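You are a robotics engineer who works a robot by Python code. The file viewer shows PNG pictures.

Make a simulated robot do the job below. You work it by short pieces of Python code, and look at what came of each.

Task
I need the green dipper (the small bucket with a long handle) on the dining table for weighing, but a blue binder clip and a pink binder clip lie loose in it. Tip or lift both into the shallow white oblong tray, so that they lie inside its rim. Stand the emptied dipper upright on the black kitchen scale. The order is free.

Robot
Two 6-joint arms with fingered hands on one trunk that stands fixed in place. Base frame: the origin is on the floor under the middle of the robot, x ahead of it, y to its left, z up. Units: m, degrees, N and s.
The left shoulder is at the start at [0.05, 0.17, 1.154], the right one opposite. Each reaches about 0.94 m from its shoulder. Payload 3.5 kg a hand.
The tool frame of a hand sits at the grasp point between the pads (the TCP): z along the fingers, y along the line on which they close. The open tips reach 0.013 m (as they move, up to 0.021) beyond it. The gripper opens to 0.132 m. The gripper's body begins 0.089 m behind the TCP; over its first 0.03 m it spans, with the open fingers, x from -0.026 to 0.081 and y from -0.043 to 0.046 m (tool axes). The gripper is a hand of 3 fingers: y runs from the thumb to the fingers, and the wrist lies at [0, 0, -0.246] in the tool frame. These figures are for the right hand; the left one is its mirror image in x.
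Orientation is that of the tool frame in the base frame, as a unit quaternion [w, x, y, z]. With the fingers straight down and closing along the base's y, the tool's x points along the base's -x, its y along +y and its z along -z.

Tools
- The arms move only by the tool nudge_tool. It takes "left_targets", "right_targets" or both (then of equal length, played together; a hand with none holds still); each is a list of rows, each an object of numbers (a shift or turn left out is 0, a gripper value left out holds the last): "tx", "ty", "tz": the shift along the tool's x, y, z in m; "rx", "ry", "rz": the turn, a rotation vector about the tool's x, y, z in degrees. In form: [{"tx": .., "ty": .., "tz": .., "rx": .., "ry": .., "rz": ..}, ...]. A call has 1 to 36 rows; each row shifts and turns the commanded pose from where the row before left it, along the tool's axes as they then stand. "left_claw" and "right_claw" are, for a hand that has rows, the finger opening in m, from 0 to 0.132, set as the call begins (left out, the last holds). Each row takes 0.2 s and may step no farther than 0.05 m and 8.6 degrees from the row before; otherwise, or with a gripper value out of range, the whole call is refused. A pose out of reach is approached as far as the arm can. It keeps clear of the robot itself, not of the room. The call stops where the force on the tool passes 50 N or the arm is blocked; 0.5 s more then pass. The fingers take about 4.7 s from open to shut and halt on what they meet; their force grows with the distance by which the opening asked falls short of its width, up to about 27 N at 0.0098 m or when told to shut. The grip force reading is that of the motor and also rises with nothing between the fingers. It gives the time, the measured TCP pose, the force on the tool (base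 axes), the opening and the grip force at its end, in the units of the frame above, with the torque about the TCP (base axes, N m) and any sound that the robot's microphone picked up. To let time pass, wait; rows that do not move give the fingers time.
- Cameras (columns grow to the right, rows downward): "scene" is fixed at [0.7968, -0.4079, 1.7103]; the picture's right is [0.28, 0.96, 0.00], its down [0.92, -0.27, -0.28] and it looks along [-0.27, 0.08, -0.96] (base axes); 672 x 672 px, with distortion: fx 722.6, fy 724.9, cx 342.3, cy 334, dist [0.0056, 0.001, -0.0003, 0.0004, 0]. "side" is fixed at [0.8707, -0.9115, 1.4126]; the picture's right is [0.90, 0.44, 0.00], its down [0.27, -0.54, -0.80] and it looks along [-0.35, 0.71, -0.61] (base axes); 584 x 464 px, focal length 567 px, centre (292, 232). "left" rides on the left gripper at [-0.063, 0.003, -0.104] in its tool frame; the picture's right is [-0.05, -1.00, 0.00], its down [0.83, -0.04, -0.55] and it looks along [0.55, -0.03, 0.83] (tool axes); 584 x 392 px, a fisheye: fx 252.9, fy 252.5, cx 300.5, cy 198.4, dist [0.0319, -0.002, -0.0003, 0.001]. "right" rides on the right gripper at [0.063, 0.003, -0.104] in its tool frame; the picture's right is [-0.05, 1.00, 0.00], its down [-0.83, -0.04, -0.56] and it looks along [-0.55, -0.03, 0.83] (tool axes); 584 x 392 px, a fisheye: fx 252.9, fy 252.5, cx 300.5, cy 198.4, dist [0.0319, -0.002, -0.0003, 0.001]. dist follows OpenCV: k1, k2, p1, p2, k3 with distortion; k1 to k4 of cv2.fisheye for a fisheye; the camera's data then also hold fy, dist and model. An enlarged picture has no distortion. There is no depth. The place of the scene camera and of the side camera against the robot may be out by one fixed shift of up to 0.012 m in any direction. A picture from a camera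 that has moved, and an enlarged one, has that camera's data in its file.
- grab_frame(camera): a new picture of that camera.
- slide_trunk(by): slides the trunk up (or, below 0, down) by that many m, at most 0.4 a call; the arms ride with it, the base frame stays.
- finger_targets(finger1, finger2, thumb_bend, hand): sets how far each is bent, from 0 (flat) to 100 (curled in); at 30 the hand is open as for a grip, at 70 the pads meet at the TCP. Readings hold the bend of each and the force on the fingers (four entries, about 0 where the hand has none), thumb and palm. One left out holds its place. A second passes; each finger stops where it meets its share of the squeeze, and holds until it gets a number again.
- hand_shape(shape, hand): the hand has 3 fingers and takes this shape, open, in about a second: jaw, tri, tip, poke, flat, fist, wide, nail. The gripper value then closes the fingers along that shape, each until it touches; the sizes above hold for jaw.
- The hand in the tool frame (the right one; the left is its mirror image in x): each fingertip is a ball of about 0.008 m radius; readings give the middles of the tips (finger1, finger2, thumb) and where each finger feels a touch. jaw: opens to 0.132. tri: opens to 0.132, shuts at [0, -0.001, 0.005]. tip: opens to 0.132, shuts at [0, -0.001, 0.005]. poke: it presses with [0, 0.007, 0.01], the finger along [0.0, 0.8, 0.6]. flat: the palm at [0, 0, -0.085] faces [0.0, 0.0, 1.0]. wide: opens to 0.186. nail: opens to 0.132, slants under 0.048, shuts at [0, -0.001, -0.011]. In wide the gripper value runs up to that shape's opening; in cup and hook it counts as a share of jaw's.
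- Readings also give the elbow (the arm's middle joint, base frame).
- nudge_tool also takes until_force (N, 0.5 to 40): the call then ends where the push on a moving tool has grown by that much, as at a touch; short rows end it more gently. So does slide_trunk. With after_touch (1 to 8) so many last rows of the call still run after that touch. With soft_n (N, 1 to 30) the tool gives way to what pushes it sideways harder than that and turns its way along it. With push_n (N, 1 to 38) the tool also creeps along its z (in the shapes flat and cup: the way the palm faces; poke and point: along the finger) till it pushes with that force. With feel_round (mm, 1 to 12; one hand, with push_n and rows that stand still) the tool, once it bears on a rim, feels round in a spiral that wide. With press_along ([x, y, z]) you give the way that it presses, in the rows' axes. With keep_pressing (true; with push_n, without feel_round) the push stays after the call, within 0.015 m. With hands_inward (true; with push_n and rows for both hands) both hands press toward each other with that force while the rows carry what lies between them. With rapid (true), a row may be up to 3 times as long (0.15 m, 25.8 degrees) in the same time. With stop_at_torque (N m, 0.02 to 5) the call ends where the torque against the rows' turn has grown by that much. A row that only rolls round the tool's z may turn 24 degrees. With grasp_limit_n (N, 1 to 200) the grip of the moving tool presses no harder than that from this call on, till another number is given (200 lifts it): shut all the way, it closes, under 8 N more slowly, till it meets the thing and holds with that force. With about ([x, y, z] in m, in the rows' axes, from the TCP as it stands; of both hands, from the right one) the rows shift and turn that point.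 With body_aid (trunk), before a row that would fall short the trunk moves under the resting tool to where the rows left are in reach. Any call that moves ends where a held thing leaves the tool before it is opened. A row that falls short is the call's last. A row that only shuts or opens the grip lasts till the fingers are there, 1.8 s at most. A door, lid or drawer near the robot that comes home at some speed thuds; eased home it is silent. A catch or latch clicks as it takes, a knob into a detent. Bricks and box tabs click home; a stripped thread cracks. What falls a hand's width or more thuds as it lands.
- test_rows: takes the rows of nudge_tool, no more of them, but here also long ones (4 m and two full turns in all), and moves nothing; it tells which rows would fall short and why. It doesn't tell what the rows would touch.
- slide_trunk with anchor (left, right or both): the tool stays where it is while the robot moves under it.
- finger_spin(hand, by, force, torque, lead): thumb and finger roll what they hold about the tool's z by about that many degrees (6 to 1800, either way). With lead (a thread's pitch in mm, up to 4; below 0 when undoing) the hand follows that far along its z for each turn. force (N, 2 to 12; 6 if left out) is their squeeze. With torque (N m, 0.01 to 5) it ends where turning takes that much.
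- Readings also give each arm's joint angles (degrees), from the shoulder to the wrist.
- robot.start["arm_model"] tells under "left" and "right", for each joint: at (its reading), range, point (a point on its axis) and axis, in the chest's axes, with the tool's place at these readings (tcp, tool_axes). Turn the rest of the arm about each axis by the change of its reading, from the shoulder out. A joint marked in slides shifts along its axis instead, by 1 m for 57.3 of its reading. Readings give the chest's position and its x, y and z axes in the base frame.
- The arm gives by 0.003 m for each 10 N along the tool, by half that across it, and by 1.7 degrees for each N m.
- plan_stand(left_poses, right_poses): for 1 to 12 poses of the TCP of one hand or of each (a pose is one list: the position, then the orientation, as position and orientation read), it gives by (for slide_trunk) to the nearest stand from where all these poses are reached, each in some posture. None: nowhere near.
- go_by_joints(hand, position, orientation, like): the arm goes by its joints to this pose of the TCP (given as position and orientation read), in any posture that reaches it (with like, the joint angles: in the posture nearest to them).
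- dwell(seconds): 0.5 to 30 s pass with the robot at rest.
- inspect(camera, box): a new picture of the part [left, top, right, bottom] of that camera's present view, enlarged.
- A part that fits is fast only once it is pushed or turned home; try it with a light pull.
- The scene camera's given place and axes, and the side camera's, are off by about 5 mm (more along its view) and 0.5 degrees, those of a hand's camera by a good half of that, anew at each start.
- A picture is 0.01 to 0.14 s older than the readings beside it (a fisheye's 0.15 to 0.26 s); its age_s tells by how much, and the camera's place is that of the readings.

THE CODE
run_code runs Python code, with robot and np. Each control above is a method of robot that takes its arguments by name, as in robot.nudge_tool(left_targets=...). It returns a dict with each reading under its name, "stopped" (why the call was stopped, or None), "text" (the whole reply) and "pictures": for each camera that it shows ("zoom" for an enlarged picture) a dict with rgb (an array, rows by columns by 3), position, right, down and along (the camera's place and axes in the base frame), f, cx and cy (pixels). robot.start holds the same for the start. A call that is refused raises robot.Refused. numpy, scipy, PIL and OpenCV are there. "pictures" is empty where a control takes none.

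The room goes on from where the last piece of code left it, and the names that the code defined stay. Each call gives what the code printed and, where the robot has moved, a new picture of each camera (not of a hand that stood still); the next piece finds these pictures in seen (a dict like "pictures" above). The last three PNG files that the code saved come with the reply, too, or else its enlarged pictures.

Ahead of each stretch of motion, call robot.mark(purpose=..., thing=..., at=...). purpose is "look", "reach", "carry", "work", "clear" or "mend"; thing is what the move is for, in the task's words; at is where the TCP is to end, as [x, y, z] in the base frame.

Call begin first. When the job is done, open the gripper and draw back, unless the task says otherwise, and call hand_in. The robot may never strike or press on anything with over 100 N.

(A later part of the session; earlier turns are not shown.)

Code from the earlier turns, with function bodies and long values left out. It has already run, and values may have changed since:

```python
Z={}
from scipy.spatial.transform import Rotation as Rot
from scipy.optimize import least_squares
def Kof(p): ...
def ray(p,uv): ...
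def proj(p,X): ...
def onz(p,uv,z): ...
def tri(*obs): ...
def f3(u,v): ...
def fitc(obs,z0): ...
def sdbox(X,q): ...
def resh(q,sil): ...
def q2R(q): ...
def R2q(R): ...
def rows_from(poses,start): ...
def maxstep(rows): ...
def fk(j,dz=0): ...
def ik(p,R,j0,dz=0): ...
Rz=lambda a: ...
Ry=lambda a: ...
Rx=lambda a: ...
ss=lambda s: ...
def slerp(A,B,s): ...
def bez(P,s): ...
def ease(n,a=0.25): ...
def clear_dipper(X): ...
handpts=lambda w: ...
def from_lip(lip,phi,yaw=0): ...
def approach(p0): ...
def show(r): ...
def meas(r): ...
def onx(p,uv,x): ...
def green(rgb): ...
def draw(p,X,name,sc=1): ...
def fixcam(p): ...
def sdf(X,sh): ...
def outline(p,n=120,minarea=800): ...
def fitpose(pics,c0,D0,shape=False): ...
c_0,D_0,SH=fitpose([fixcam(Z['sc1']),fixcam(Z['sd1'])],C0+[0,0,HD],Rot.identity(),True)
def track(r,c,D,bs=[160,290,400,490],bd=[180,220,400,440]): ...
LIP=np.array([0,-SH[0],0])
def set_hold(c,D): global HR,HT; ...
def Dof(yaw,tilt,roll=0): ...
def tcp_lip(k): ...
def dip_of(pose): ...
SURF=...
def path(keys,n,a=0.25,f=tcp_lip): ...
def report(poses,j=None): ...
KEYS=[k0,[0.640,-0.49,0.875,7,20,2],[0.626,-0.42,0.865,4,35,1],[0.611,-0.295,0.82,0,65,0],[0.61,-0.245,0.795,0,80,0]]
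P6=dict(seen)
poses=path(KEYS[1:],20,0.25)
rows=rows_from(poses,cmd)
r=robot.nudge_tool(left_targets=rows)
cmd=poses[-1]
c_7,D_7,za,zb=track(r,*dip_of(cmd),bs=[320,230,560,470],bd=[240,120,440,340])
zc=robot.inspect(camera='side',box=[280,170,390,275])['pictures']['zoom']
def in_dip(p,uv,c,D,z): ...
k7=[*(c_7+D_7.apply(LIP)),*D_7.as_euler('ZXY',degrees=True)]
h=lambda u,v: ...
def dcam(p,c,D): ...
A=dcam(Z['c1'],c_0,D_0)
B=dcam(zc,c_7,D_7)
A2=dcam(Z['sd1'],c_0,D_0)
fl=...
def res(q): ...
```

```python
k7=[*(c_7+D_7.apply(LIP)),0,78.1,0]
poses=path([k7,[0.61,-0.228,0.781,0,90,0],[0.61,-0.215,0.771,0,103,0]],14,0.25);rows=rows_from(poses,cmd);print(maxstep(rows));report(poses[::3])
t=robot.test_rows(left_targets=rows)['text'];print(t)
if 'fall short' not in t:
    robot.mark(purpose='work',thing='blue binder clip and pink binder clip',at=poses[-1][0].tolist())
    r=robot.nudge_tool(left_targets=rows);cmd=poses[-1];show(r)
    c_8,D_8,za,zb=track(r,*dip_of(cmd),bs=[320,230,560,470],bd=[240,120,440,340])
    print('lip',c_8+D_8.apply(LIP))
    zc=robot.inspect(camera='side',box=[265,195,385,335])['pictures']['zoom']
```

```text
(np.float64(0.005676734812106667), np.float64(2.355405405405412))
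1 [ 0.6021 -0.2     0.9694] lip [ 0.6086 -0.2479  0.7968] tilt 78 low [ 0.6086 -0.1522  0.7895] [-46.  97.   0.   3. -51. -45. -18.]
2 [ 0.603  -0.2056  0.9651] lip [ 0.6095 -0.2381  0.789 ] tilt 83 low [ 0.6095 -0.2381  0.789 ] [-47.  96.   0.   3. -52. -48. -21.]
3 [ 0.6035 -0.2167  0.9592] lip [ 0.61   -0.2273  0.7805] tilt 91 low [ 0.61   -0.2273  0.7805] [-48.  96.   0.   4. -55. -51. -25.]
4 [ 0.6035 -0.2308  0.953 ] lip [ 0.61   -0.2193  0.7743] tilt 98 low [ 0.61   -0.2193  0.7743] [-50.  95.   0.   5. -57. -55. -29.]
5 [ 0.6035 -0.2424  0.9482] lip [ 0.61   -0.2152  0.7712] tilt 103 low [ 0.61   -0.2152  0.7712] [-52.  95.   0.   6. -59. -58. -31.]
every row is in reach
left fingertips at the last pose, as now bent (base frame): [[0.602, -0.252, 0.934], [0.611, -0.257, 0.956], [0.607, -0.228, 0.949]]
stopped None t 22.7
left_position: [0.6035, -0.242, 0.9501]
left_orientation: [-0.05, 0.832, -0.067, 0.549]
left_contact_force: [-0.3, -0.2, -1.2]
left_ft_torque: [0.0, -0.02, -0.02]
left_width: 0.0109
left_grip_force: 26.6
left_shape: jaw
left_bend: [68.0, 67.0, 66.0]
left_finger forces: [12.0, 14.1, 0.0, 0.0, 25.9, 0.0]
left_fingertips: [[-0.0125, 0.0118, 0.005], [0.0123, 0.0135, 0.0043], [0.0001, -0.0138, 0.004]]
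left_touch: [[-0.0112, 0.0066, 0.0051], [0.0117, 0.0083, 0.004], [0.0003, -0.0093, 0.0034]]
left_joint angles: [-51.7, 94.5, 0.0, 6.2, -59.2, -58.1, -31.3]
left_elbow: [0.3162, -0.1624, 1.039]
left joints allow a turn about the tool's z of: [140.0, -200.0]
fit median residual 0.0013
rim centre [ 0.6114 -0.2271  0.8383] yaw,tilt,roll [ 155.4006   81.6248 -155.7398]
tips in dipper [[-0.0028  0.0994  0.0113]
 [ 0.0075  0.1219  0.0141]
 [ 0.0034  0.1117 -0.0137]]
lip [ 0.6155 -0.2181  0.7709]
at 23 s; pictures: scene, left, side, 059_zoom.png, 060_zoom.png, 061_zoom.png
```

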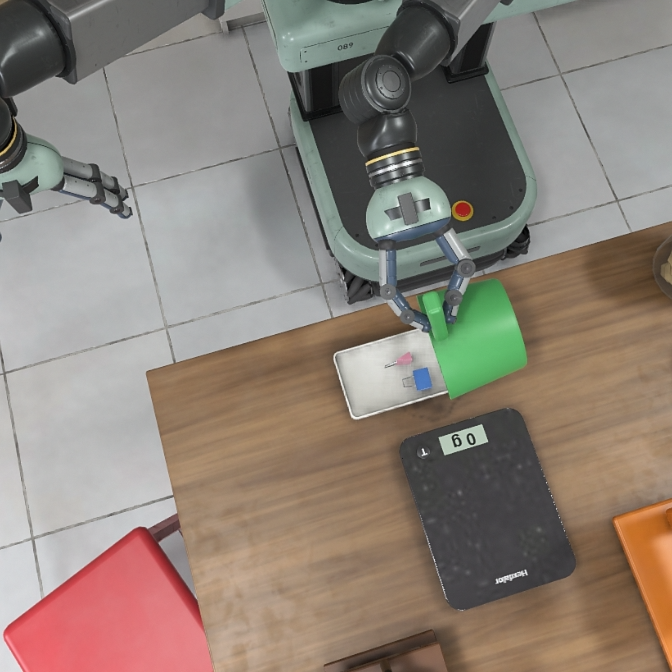

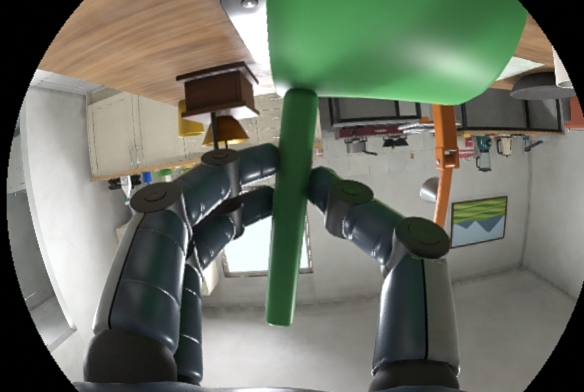

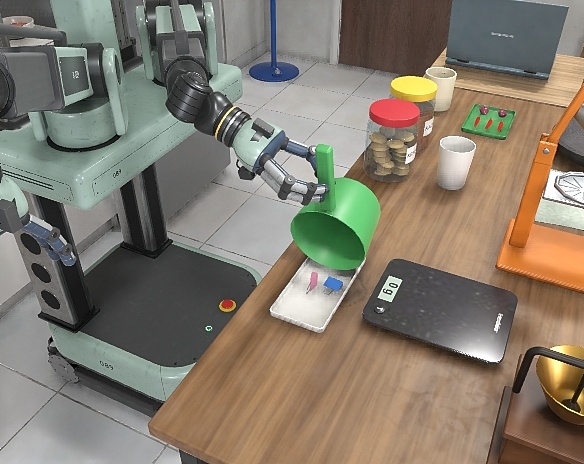

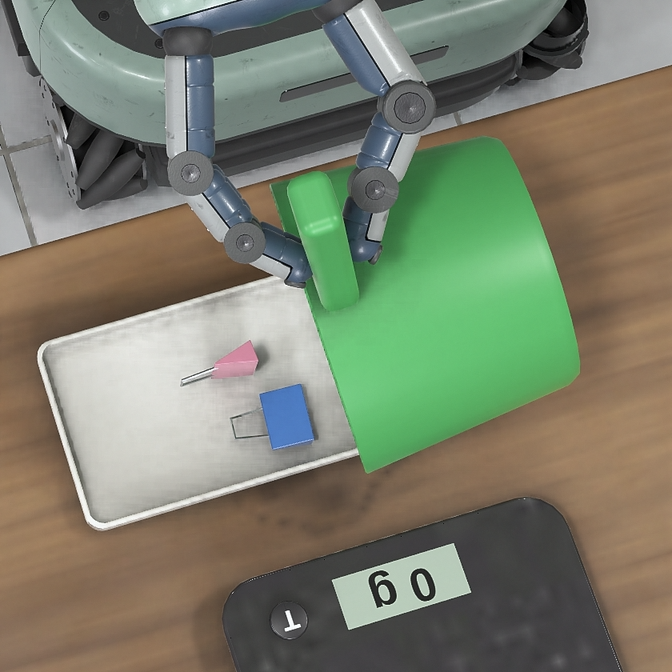

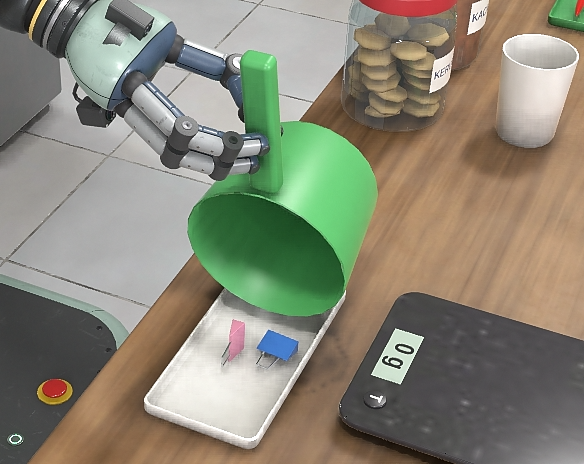

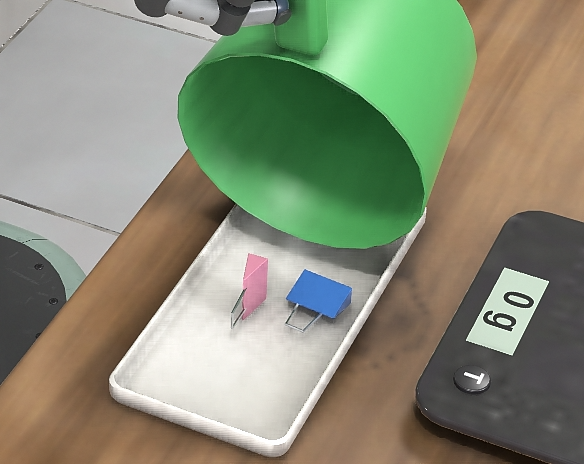

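```python
def tcp_c(k):
    D=Dof(*k[3:]);return np.array(k[:3])+D.apply(HT),D*HR
c,D=dip_of(cmd)
# held level it droops about 2 degrees more than while hanging
keys=[[*c,0,103,0],[0.62,-0.228,0.872,2,85,0],[0.70,-0.222,0.915,10,45,0],[0.80,-0.218,0.91,22,9,0],[0.82,-0.218,0.889,25,-1.7,0]]
poses=path(keys,26,0.25);rows=rows_from(poses,cmd);print(maxstep(rows));report(poses[1::3])
t=robot.test_rows(left_targets=rows)['text'];print(t)
if 'fall short' not in t:
    robot.mark(purpose='carry',thing='green dipper',at=(poses[-1][0]-[0,0,0.019]).tolist())
    r=robot.nudge_tool(left_targets=rows);cmd=poses[-1];show(r)
    c_9,D_9,za,zb=track(r,*dip_of(cmd),bs=[380,370,640,630],bd=[350,160,540,380])
```

```text
(np.float64(0.06887507541352292), np.float64(5.547514455258254))
1 [ 0.6038 -0.2531  1.0186] lip [ 0.6103 -0.2301  0.841 ] tilt 101 low [ 0.6103 -0.2301  0.841 ] [-52. 102.   0.   7. -55. -62. -37.]
2 [ 0.6078 -0.2244  1.0385] lip [ 0.6144 -0.229   0.8594] tilt 92 low [ 0.6144 -0.229   0.8594] [-49. 104.   0.   6. -51. -59. -33.]
3 [ 0.6202 -0.1747  1.0552] lip [ 0.6297 -0.2268  0.8839] tilt 77 low [ 0.6243 -0.1315  0.874 ] [-43. 107.   0.   4. -44. -52. -26.]
4 [ 0.6451 -0.1271  1.0553] lip [ 0.6625 -0.2243  0.9057] tilt 61 low [ 0.6527 -0.136   0.8694] [-35. 106.   0.   2. -39. -42. -15.]
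5 [ 0.6709 -0.089   1.0313] lip [ 0.7013 -0.2219  0.915 ] tilt 44 low [ 0.6881 -0.1479  0.8554] [-30. 100.   0.   2. -42. -30.   3.]
6 [ 0.6968 -0.0644  0.989 ] lip [ 0.7457 -0.2197  0.9141] tilt 29 low [ 0.731  -0.1654  0.8363] [-27.  92.   0.   2. -66. -21.  43.]
7 [ 0.722  -0.055   0.9393] lip [ 0.7907 -0.2181  0.9111] tilt 13 low [ 0.779  -0.1871  0.8211] [ -27.   83.    0.    3. -105.  -25.   97.]
8 [ 0.7349 -0.0571  0.8922] lip [ 0.8137 -0.218   0.8983] tilt 2 low [ 0.8074 -0.204   0.8035] [ -28.   76.    0.    5. -120.  -34.  124.]
9 [ 0.7388 -0.0592  0.8714] lip [ 0.82  -0.218  0.889] tilt 2 low [ 0.7688 -0.1081  0.7902] [ -28.   73.    0.    6. -124.  -38.  131.]
every row is in reach
left fingertips at the last pose, as now bent (base frame): [[0.742, -0.069, 0.886], [0.741, -0.045, 0.885], [0.743, -0.059, 0.859]]
Traceback (most recent call last):
  File "code23", line 11, in <module>
    r=robot.nudge_tool(left_targets=rows);cmd=poses[-1];show(r)
Refused: row 1 steps farther than a row can; nothing moved
at 23 s; pictures: scene, side
```

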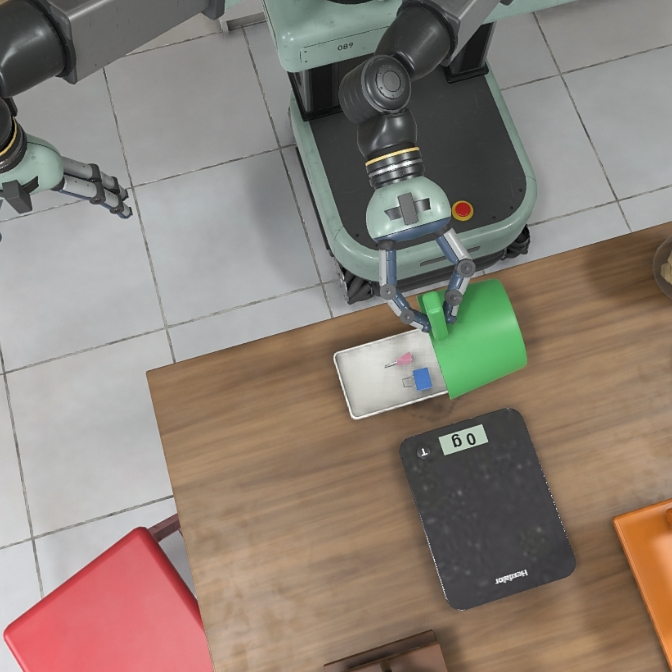

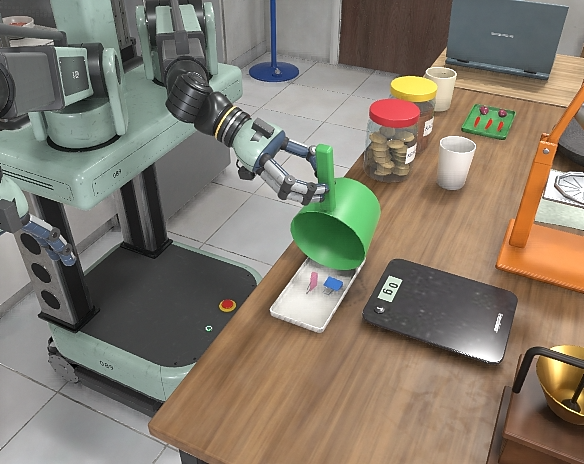

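```python
poses=path(keys,26,0.25,f=tcp_c);rows=rows_from(poses,cmd);print(maxstep(rows),cmd[0]);report(poses[1::2])
t=robot.test_rows(left_targets=rows)['text'];print(t)
```

```text
(np.float64(0.015750428435737613), np.float64(5.547514455258254)) [ 0.6035 -0.2432  0.9479]
1 [ 0.6038 -0.2398  0.9519] lip [ 0.6103 -0.2168  0.7743] tilt 101 low [ 0.6103 -0.2168  0.7743] [-51.  95.   0.   6. -58. -58. -31.]
2 [ 0.6057 -0.2293  0.9631] lip [ 0.6121 -0.2221  0.7842] tilt 96 low [ 0.6121 -0.2221  0.7842] [-50.  96.   0.   5. -56. -56. -28.]
3 [ 0.6108 -0.212   0.9778] lip [ 0.6178 -0.231   0.7997] tilt 88 low [ 0.6178 -0.231   0.7997] [-48.  98.   0.   5. -53. -52. -24.]
4 [ 0.6211 -0.1902  0.9889] lip [ 0.6305 -0.2422  0.8177] tilt 77 low [ 0.6252 -0.147   0.8078] [-44.  99.   0.   4. -50. -47. -17.]
5 [ 0.6386 -0.1697  0.9953] lip [ 0.6527 -0.2527  0.8371] tilt 66 low [ 0.6443 -0.1612  0.8094] [-40.  99.   0.   3. -49. -41.  -9.]
6 [ 0.6594 -0.1516  0.9945] lip [ 0.6806 -0.262   0.8549] tilt 55 low [ 0.6694 -0.1777  0.8104] [-37.  97.   0.   3. -49. -35.   2.]
7 [ 0.6795 -0.1369  0.9837] lip [ 0.7099 -0.2698  0.8673] tilt 44 low [ 0.6966 -0.1957  0.8078] [-34.  94.   0.   3. -56. -29.  19.]
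8 [ 0.7008 -0.1259  0.9661] lip [ 0.743  -0.2754  0.8767] tilt 34 low [ 0.7284 -0.214   0.8043] [-32.  90.   0.   4. -70. -26.  43.]
9 [ 0.7241 -0.1192  0.9461] lip [ 0.7799 -0.2787  0.8863] tilt 23 low [ 0.7655 -0.2319  0.8037] [-32.  86.   0.   5. -88. -26.  71.]
10 [ 0.7454 -0.117   0.924 ] lip [ 0.8142 -0.2801  0.8958] tilt 13 low [ 0.8025 -0.2491  0.8058] [ -32.   82.    0.    6. -103.  -30.   96.]
11 [ 0.7586 -0.1183  0.9019] lip [ 0.8351 -0.2803  0.8991] tilt 5 low [ 0.8272 -0.2619  0.8052] [ -32.   78.    0.    8. -112.  -35.  113.]
12 [ 0.7653 -0.1201  0.8806] lip [ 0.8455 -0.2799  0.8931] tilt 0 low [ 0.794  -0.1671  0.7978] [ -32.   76.    0.    9. -117.  -39.  122.]
13 [ 0.7675 -0.1209  0.8734] lip [ 0.8488 -0.2797  0.891 ] tilt 2 low [ 0.7975 -0.1698  0.7922] [ -32.   75.    0.    9. -118.  -40.  125.]
every row is in reach
left fingertips at the last pose, as now bent (base frame): [[0.771, -0.131, 0.888], [0.77, -0.107, 0.887], [0.772, -0.12, 0.861]]
at 23 s; pictures: scene, side
```

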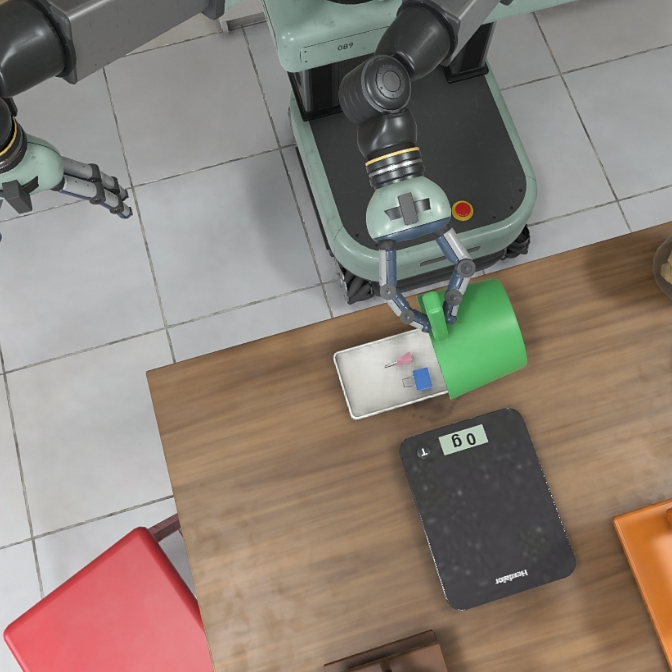

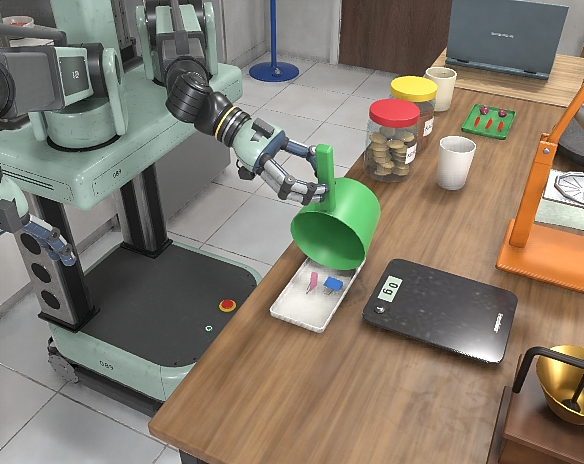

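```python
robot.mark(purpose='carry',thing='green dipper',at=(poses[-1][0]-[0,0,0.021]).tolist())
r=robot.nudge_tool(left_targets=rows);cmd=poses[-1];show(r)
c_9,D_9,za,zb=track(r,*dip_of(cmd),bs=[380,370,640,630],bd=[350,160,540,380])
```

```text
stopped None t 28.3
left_position: [0.7672, -0.1187, 0.8742]
left_orientation: [0.529, 0.45, 0.502, 0.516]
left_contact_force: [-1.0, 0.5, 0.2]
left_ft_torque: [0.02, 0.04, 0.01]
left_width: 0.0108
left_grip_force: 26.4
left_shape: jaw
left_bend: [68.0, 67.0, 66.0]
left_finger forces: [11.1, 14.2, 0.0, 0.0, 26.0, 0.0]
left_fingertips: [[-0.0125, 0.0118, 0.005], [0.0123, 0.0135, 0.0043], [0.0001, -0.0138, 0.004]]
left_touch: [[-0.0104, 0.0072, 0.0052], [0.012, 0.0082, 0.005], [-0.0002, -0.0088, 0.0037]]
left_joint angles: [-32.4, 74.8, 0.0, 9.1, -118.1, -39.9, 125.1]
left_elbow: [0.4408, -0.075, 0.8802]
left joints allow a turn about the tool's z of: [290.0, -40.0]
fit median residual 0.0008
rim centre [ 0.8218 -0.216   0.888 ] yaw,tilt,roll [25.039  -2.2332  0.2342]
tips in dipper [[-0.0092  0.099   0.003 ]
 [-0.0003  0.1222  0.0039]
 [-0.0036  0.1095 -0.0229]]
at 28 s; pictures: scene, left, side, 069_zoom.png, 070_zoom.png
```

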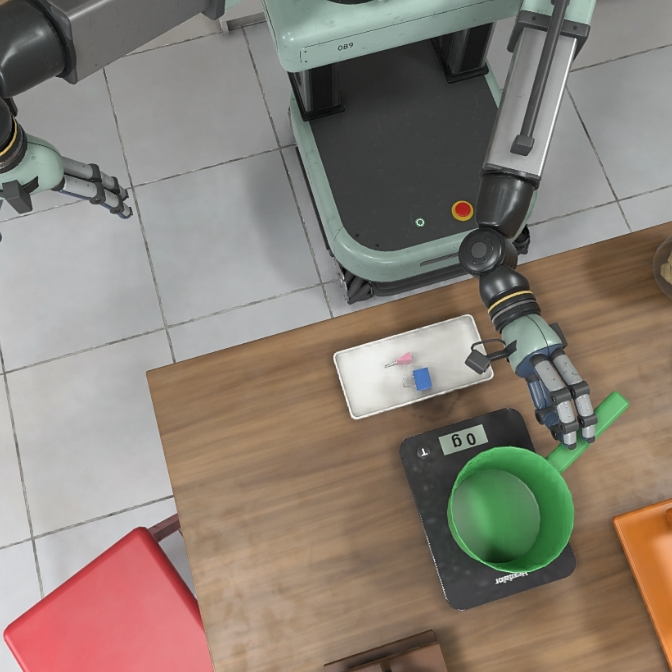

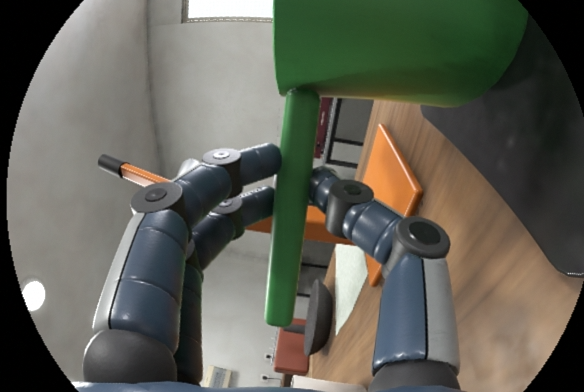

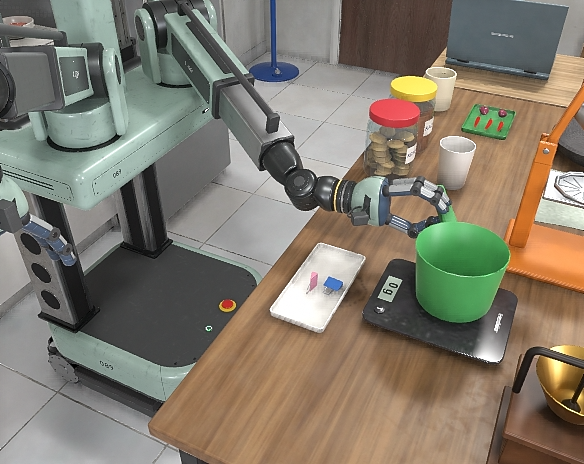

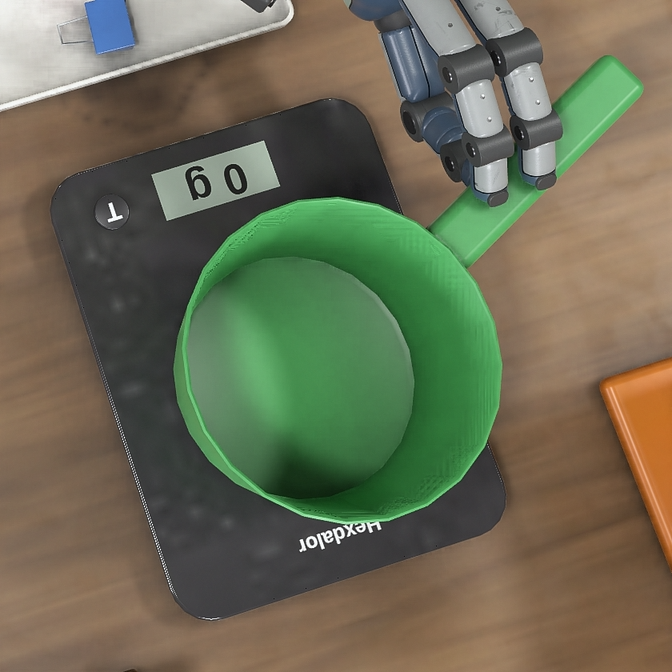

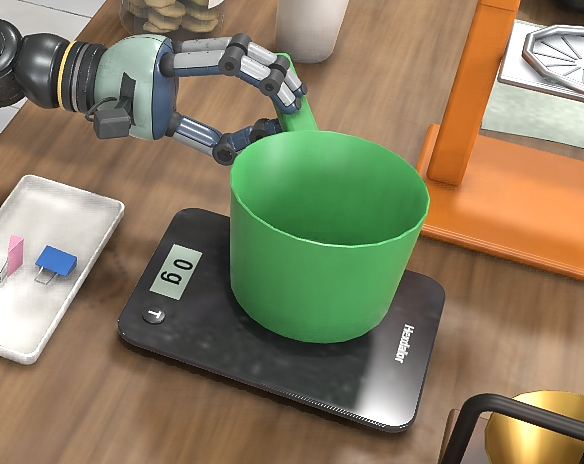

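```python
ax=Rz(25).apply([1,0,0])
poses=[(cmd[0]+np.array([-0.001,-0.001,-0.0185])*s,Rot.from_rotvec(ax*np.radians(1.3)*min(1,s*1.5))*cmd[1]) for s in ease(8,0.4)]
robot.mark(purpose='carry',thing='green dipper',at=poses[-1][0].tolist())
r=robot.nudge_tool(left_targets=rows_from(poses,cmd),until_force=3);show(r)
cmd=poses[-1] if r['stopped'] is None else meas(r)
c_10,D_10,za,zb=track(r,*dip_of(cmd),bs=[380,370,640,630],bd=[350,160,540,380])
```

```text
stopped None t 30.2
left_position: [0.7661, -0.121, 0.8562]
left_orientation: [0.523, 0.457, 0.499, 0.518]
left_contact_force: [0.0, 0.4, -1.1]
left_ft_torque: [0.08, 0.03, -0.02]
left_width: 0.0108
left_grip_force: 27.1
left_shape: jaw
left_bend: [68.0, 67.0, 66.0]
left_finger forces: [11.1, 14.1, 0.1, 0.0, 25.9, 0.1]
left_fingertips: [[-0.0125, 0.0118, 0.005], [0.0123, 0.0135, 0.0043], [0.0001, -0.0138, 0.004]]
left_touch: [[-0.0109, 0.0066, 0.0053], [0.0119, 0.0082, 0.0052], [-0.0006, -0.0096, 0.0047]]
left_joint angles: [-32.4, 73.3, 0.0, 9.3, -119.1, -40.4, 125.7]
left_elbow: [0.4401, -0.0797, 0.8684]
left joints allow a turn about the tool's z of: [290.0, -40.0]
fit median residual 0.0006
rim centre [ 0.8215 -0.2176  0.8682] yaw,tilt,roll [24.9873 -1.0772  0.0308]
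tips in dipper [[-0.0104  0.0984  0.0026]
 [-0.0014  0.1216  0.0035]
 [-0.0049  0.1089 -0.0233]]
at 30 s; pictures: scene, left, side, 073_zoom.png, 074_zoom.png
```

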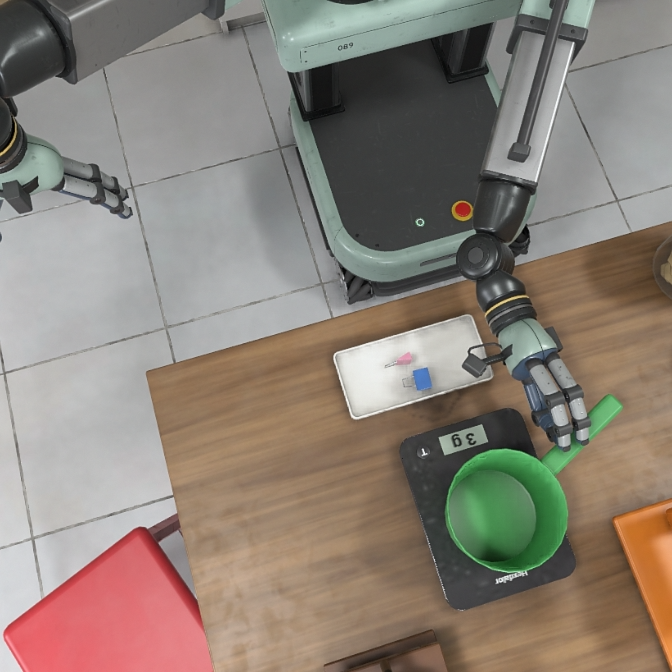

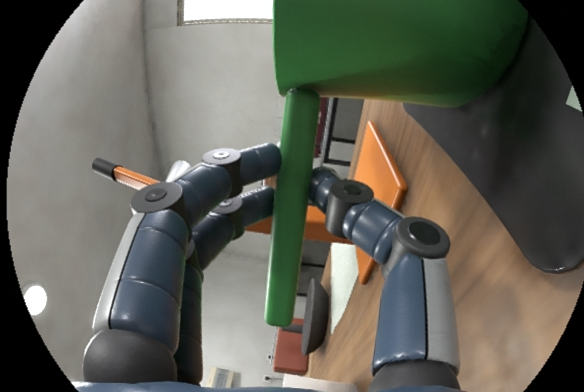

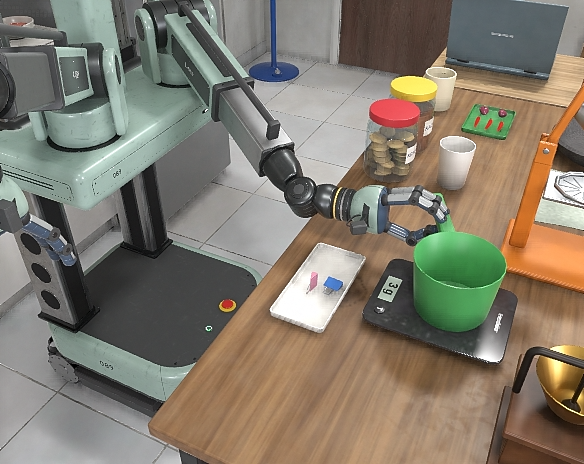

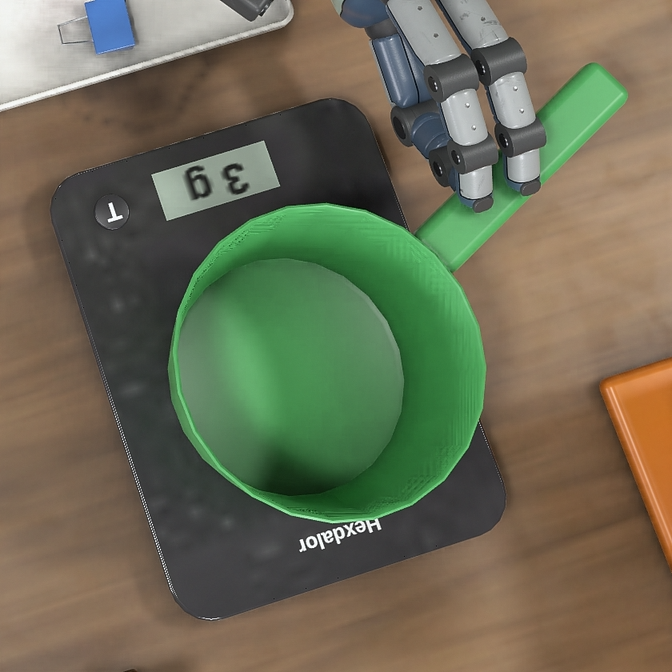

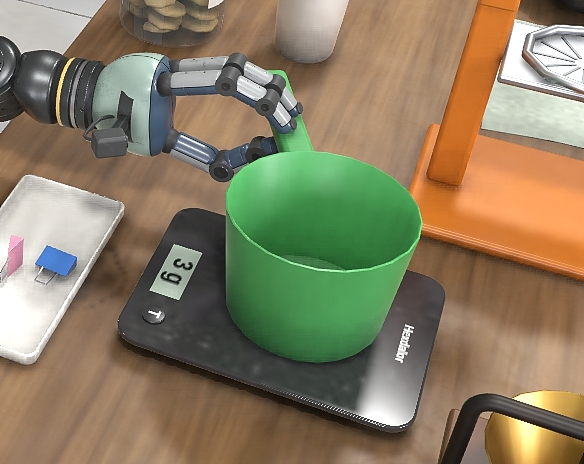

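```python
poses=[(cmd[0]+[0,0,-0.0015],cmd[1])]
robot.mark(purpose='carry',thing='green dipper',at=poses[-1][0].tolist())
r=robot.nudge_tool(left_targets=rows_from(poses,cmd));cmd=poses[-1];print(r['stopped'],r['left_contact_force'],r['left_finger forces'])
end=cmd[0]+np.array([-0.11,0.0,0.07])
robot.mark(purpose='clear',thing='green dipper',at=end.tolist())
r=robot.nudge_tool(left_targets=[{}],left_claw=0.055);print(r['stopped'],r['left_width'],r['left_finger forces'])
if r['left_width']>0.04 and max(r['left_finger forces'])<0.5:
    poses=[(bez([cmd[0],cmd[0]+[-0.05,0,0],cmd[0]+[-0.095,0,0.005],end],s),cmd[1]) for s in ease(10,0.3)]
    r=robot.nudge_tool(left_targets=rows_from(poses,cmd),left_claw=0.11);cmd=poses[-1];show(r)
za=robot.inspect(camera='scene',box=[320,300,650,630])['pictures']['zoom']
zb=robot.inspect(camera='side',box=[260,170,540,390])['pictures']['zoom']
```

```text
None [0.4, 0.0, 0.8] [12.4, 13.6, 0.0, 0.1, 25.3, 0.0]
None 0.055 [0.0, 0.0, 0.0, 0.0, 0.1, 0.1]
stopped None t 34.2
left_position: [0.6564, -0.1212, 0.9248]
left_orientation: [0.523, 0.458, 0.5, 0.517]
left_contact_force: [0.8, 0.6, 0.7]
left_ft_torque: [-0.02, -0.03, 0.01]
left_width: 0.1097
left_grip_force: 0.0
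left_shape: jaw
left_bend: [37.0, 37.0, 37.0]
left_finger forces: [0.1, 0.0, 0.0, 0.0, 0.0, 0.0]
left_fingertips: [[-0.0122, 0.0635, 0.0051], [0.0122, 0.0637, 0.0043], [-0.0002, -0.0639, 0.004]]
left_joint angles: [-39.7, 78.0, 0.0, 3.4, -109.4, -44.9, 115.1]
left_elbow: [0.3351, -0.0645, 0.9238]
left joints allow a turn about the tool's z of: [280.0, -50.0]
at 34 s; pictures: scene, left, side, 079_zoom.png, 080_zoom.png
```

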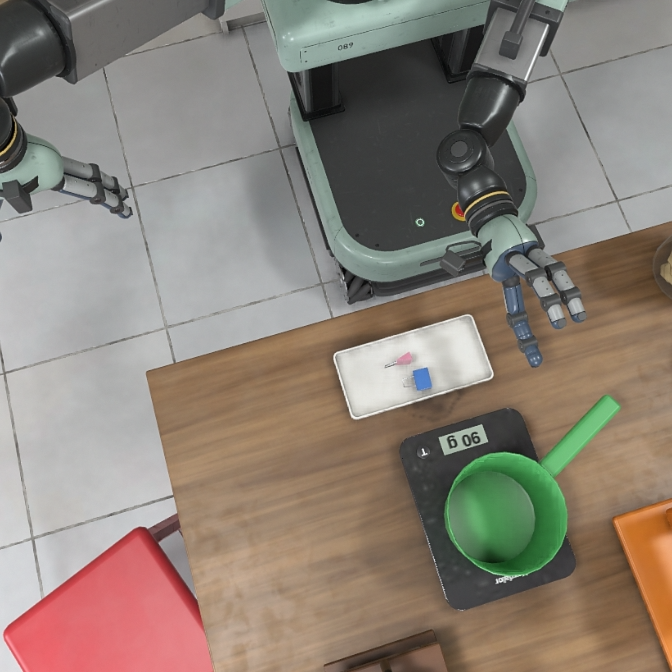

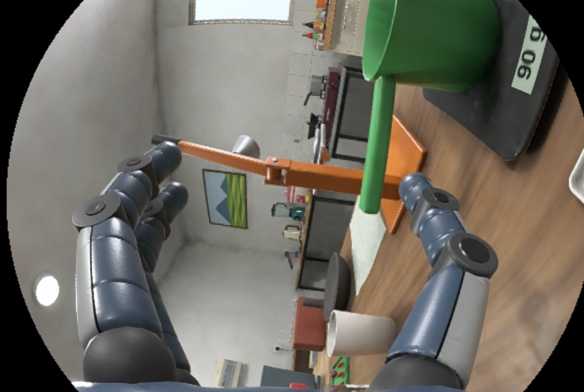

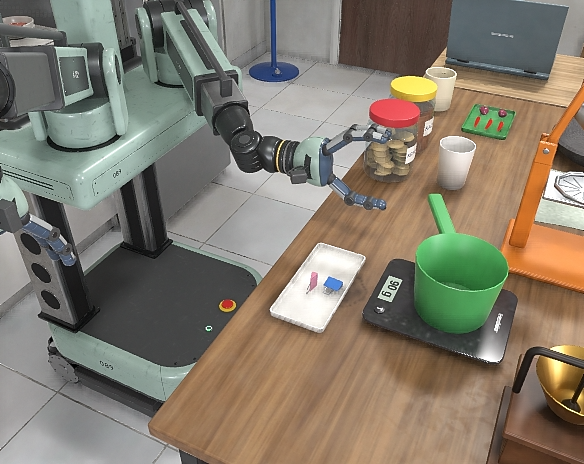

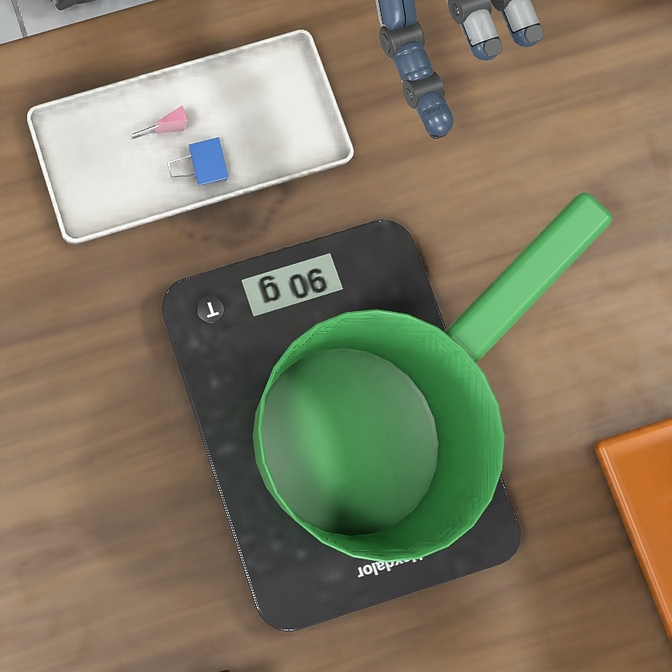

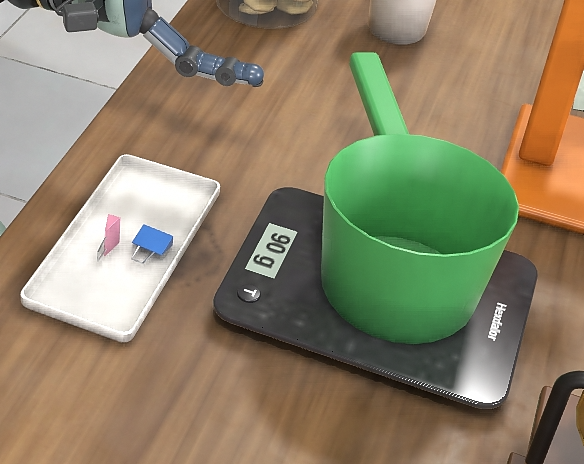

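Request:
hand_in()

```text
Handed in.
```

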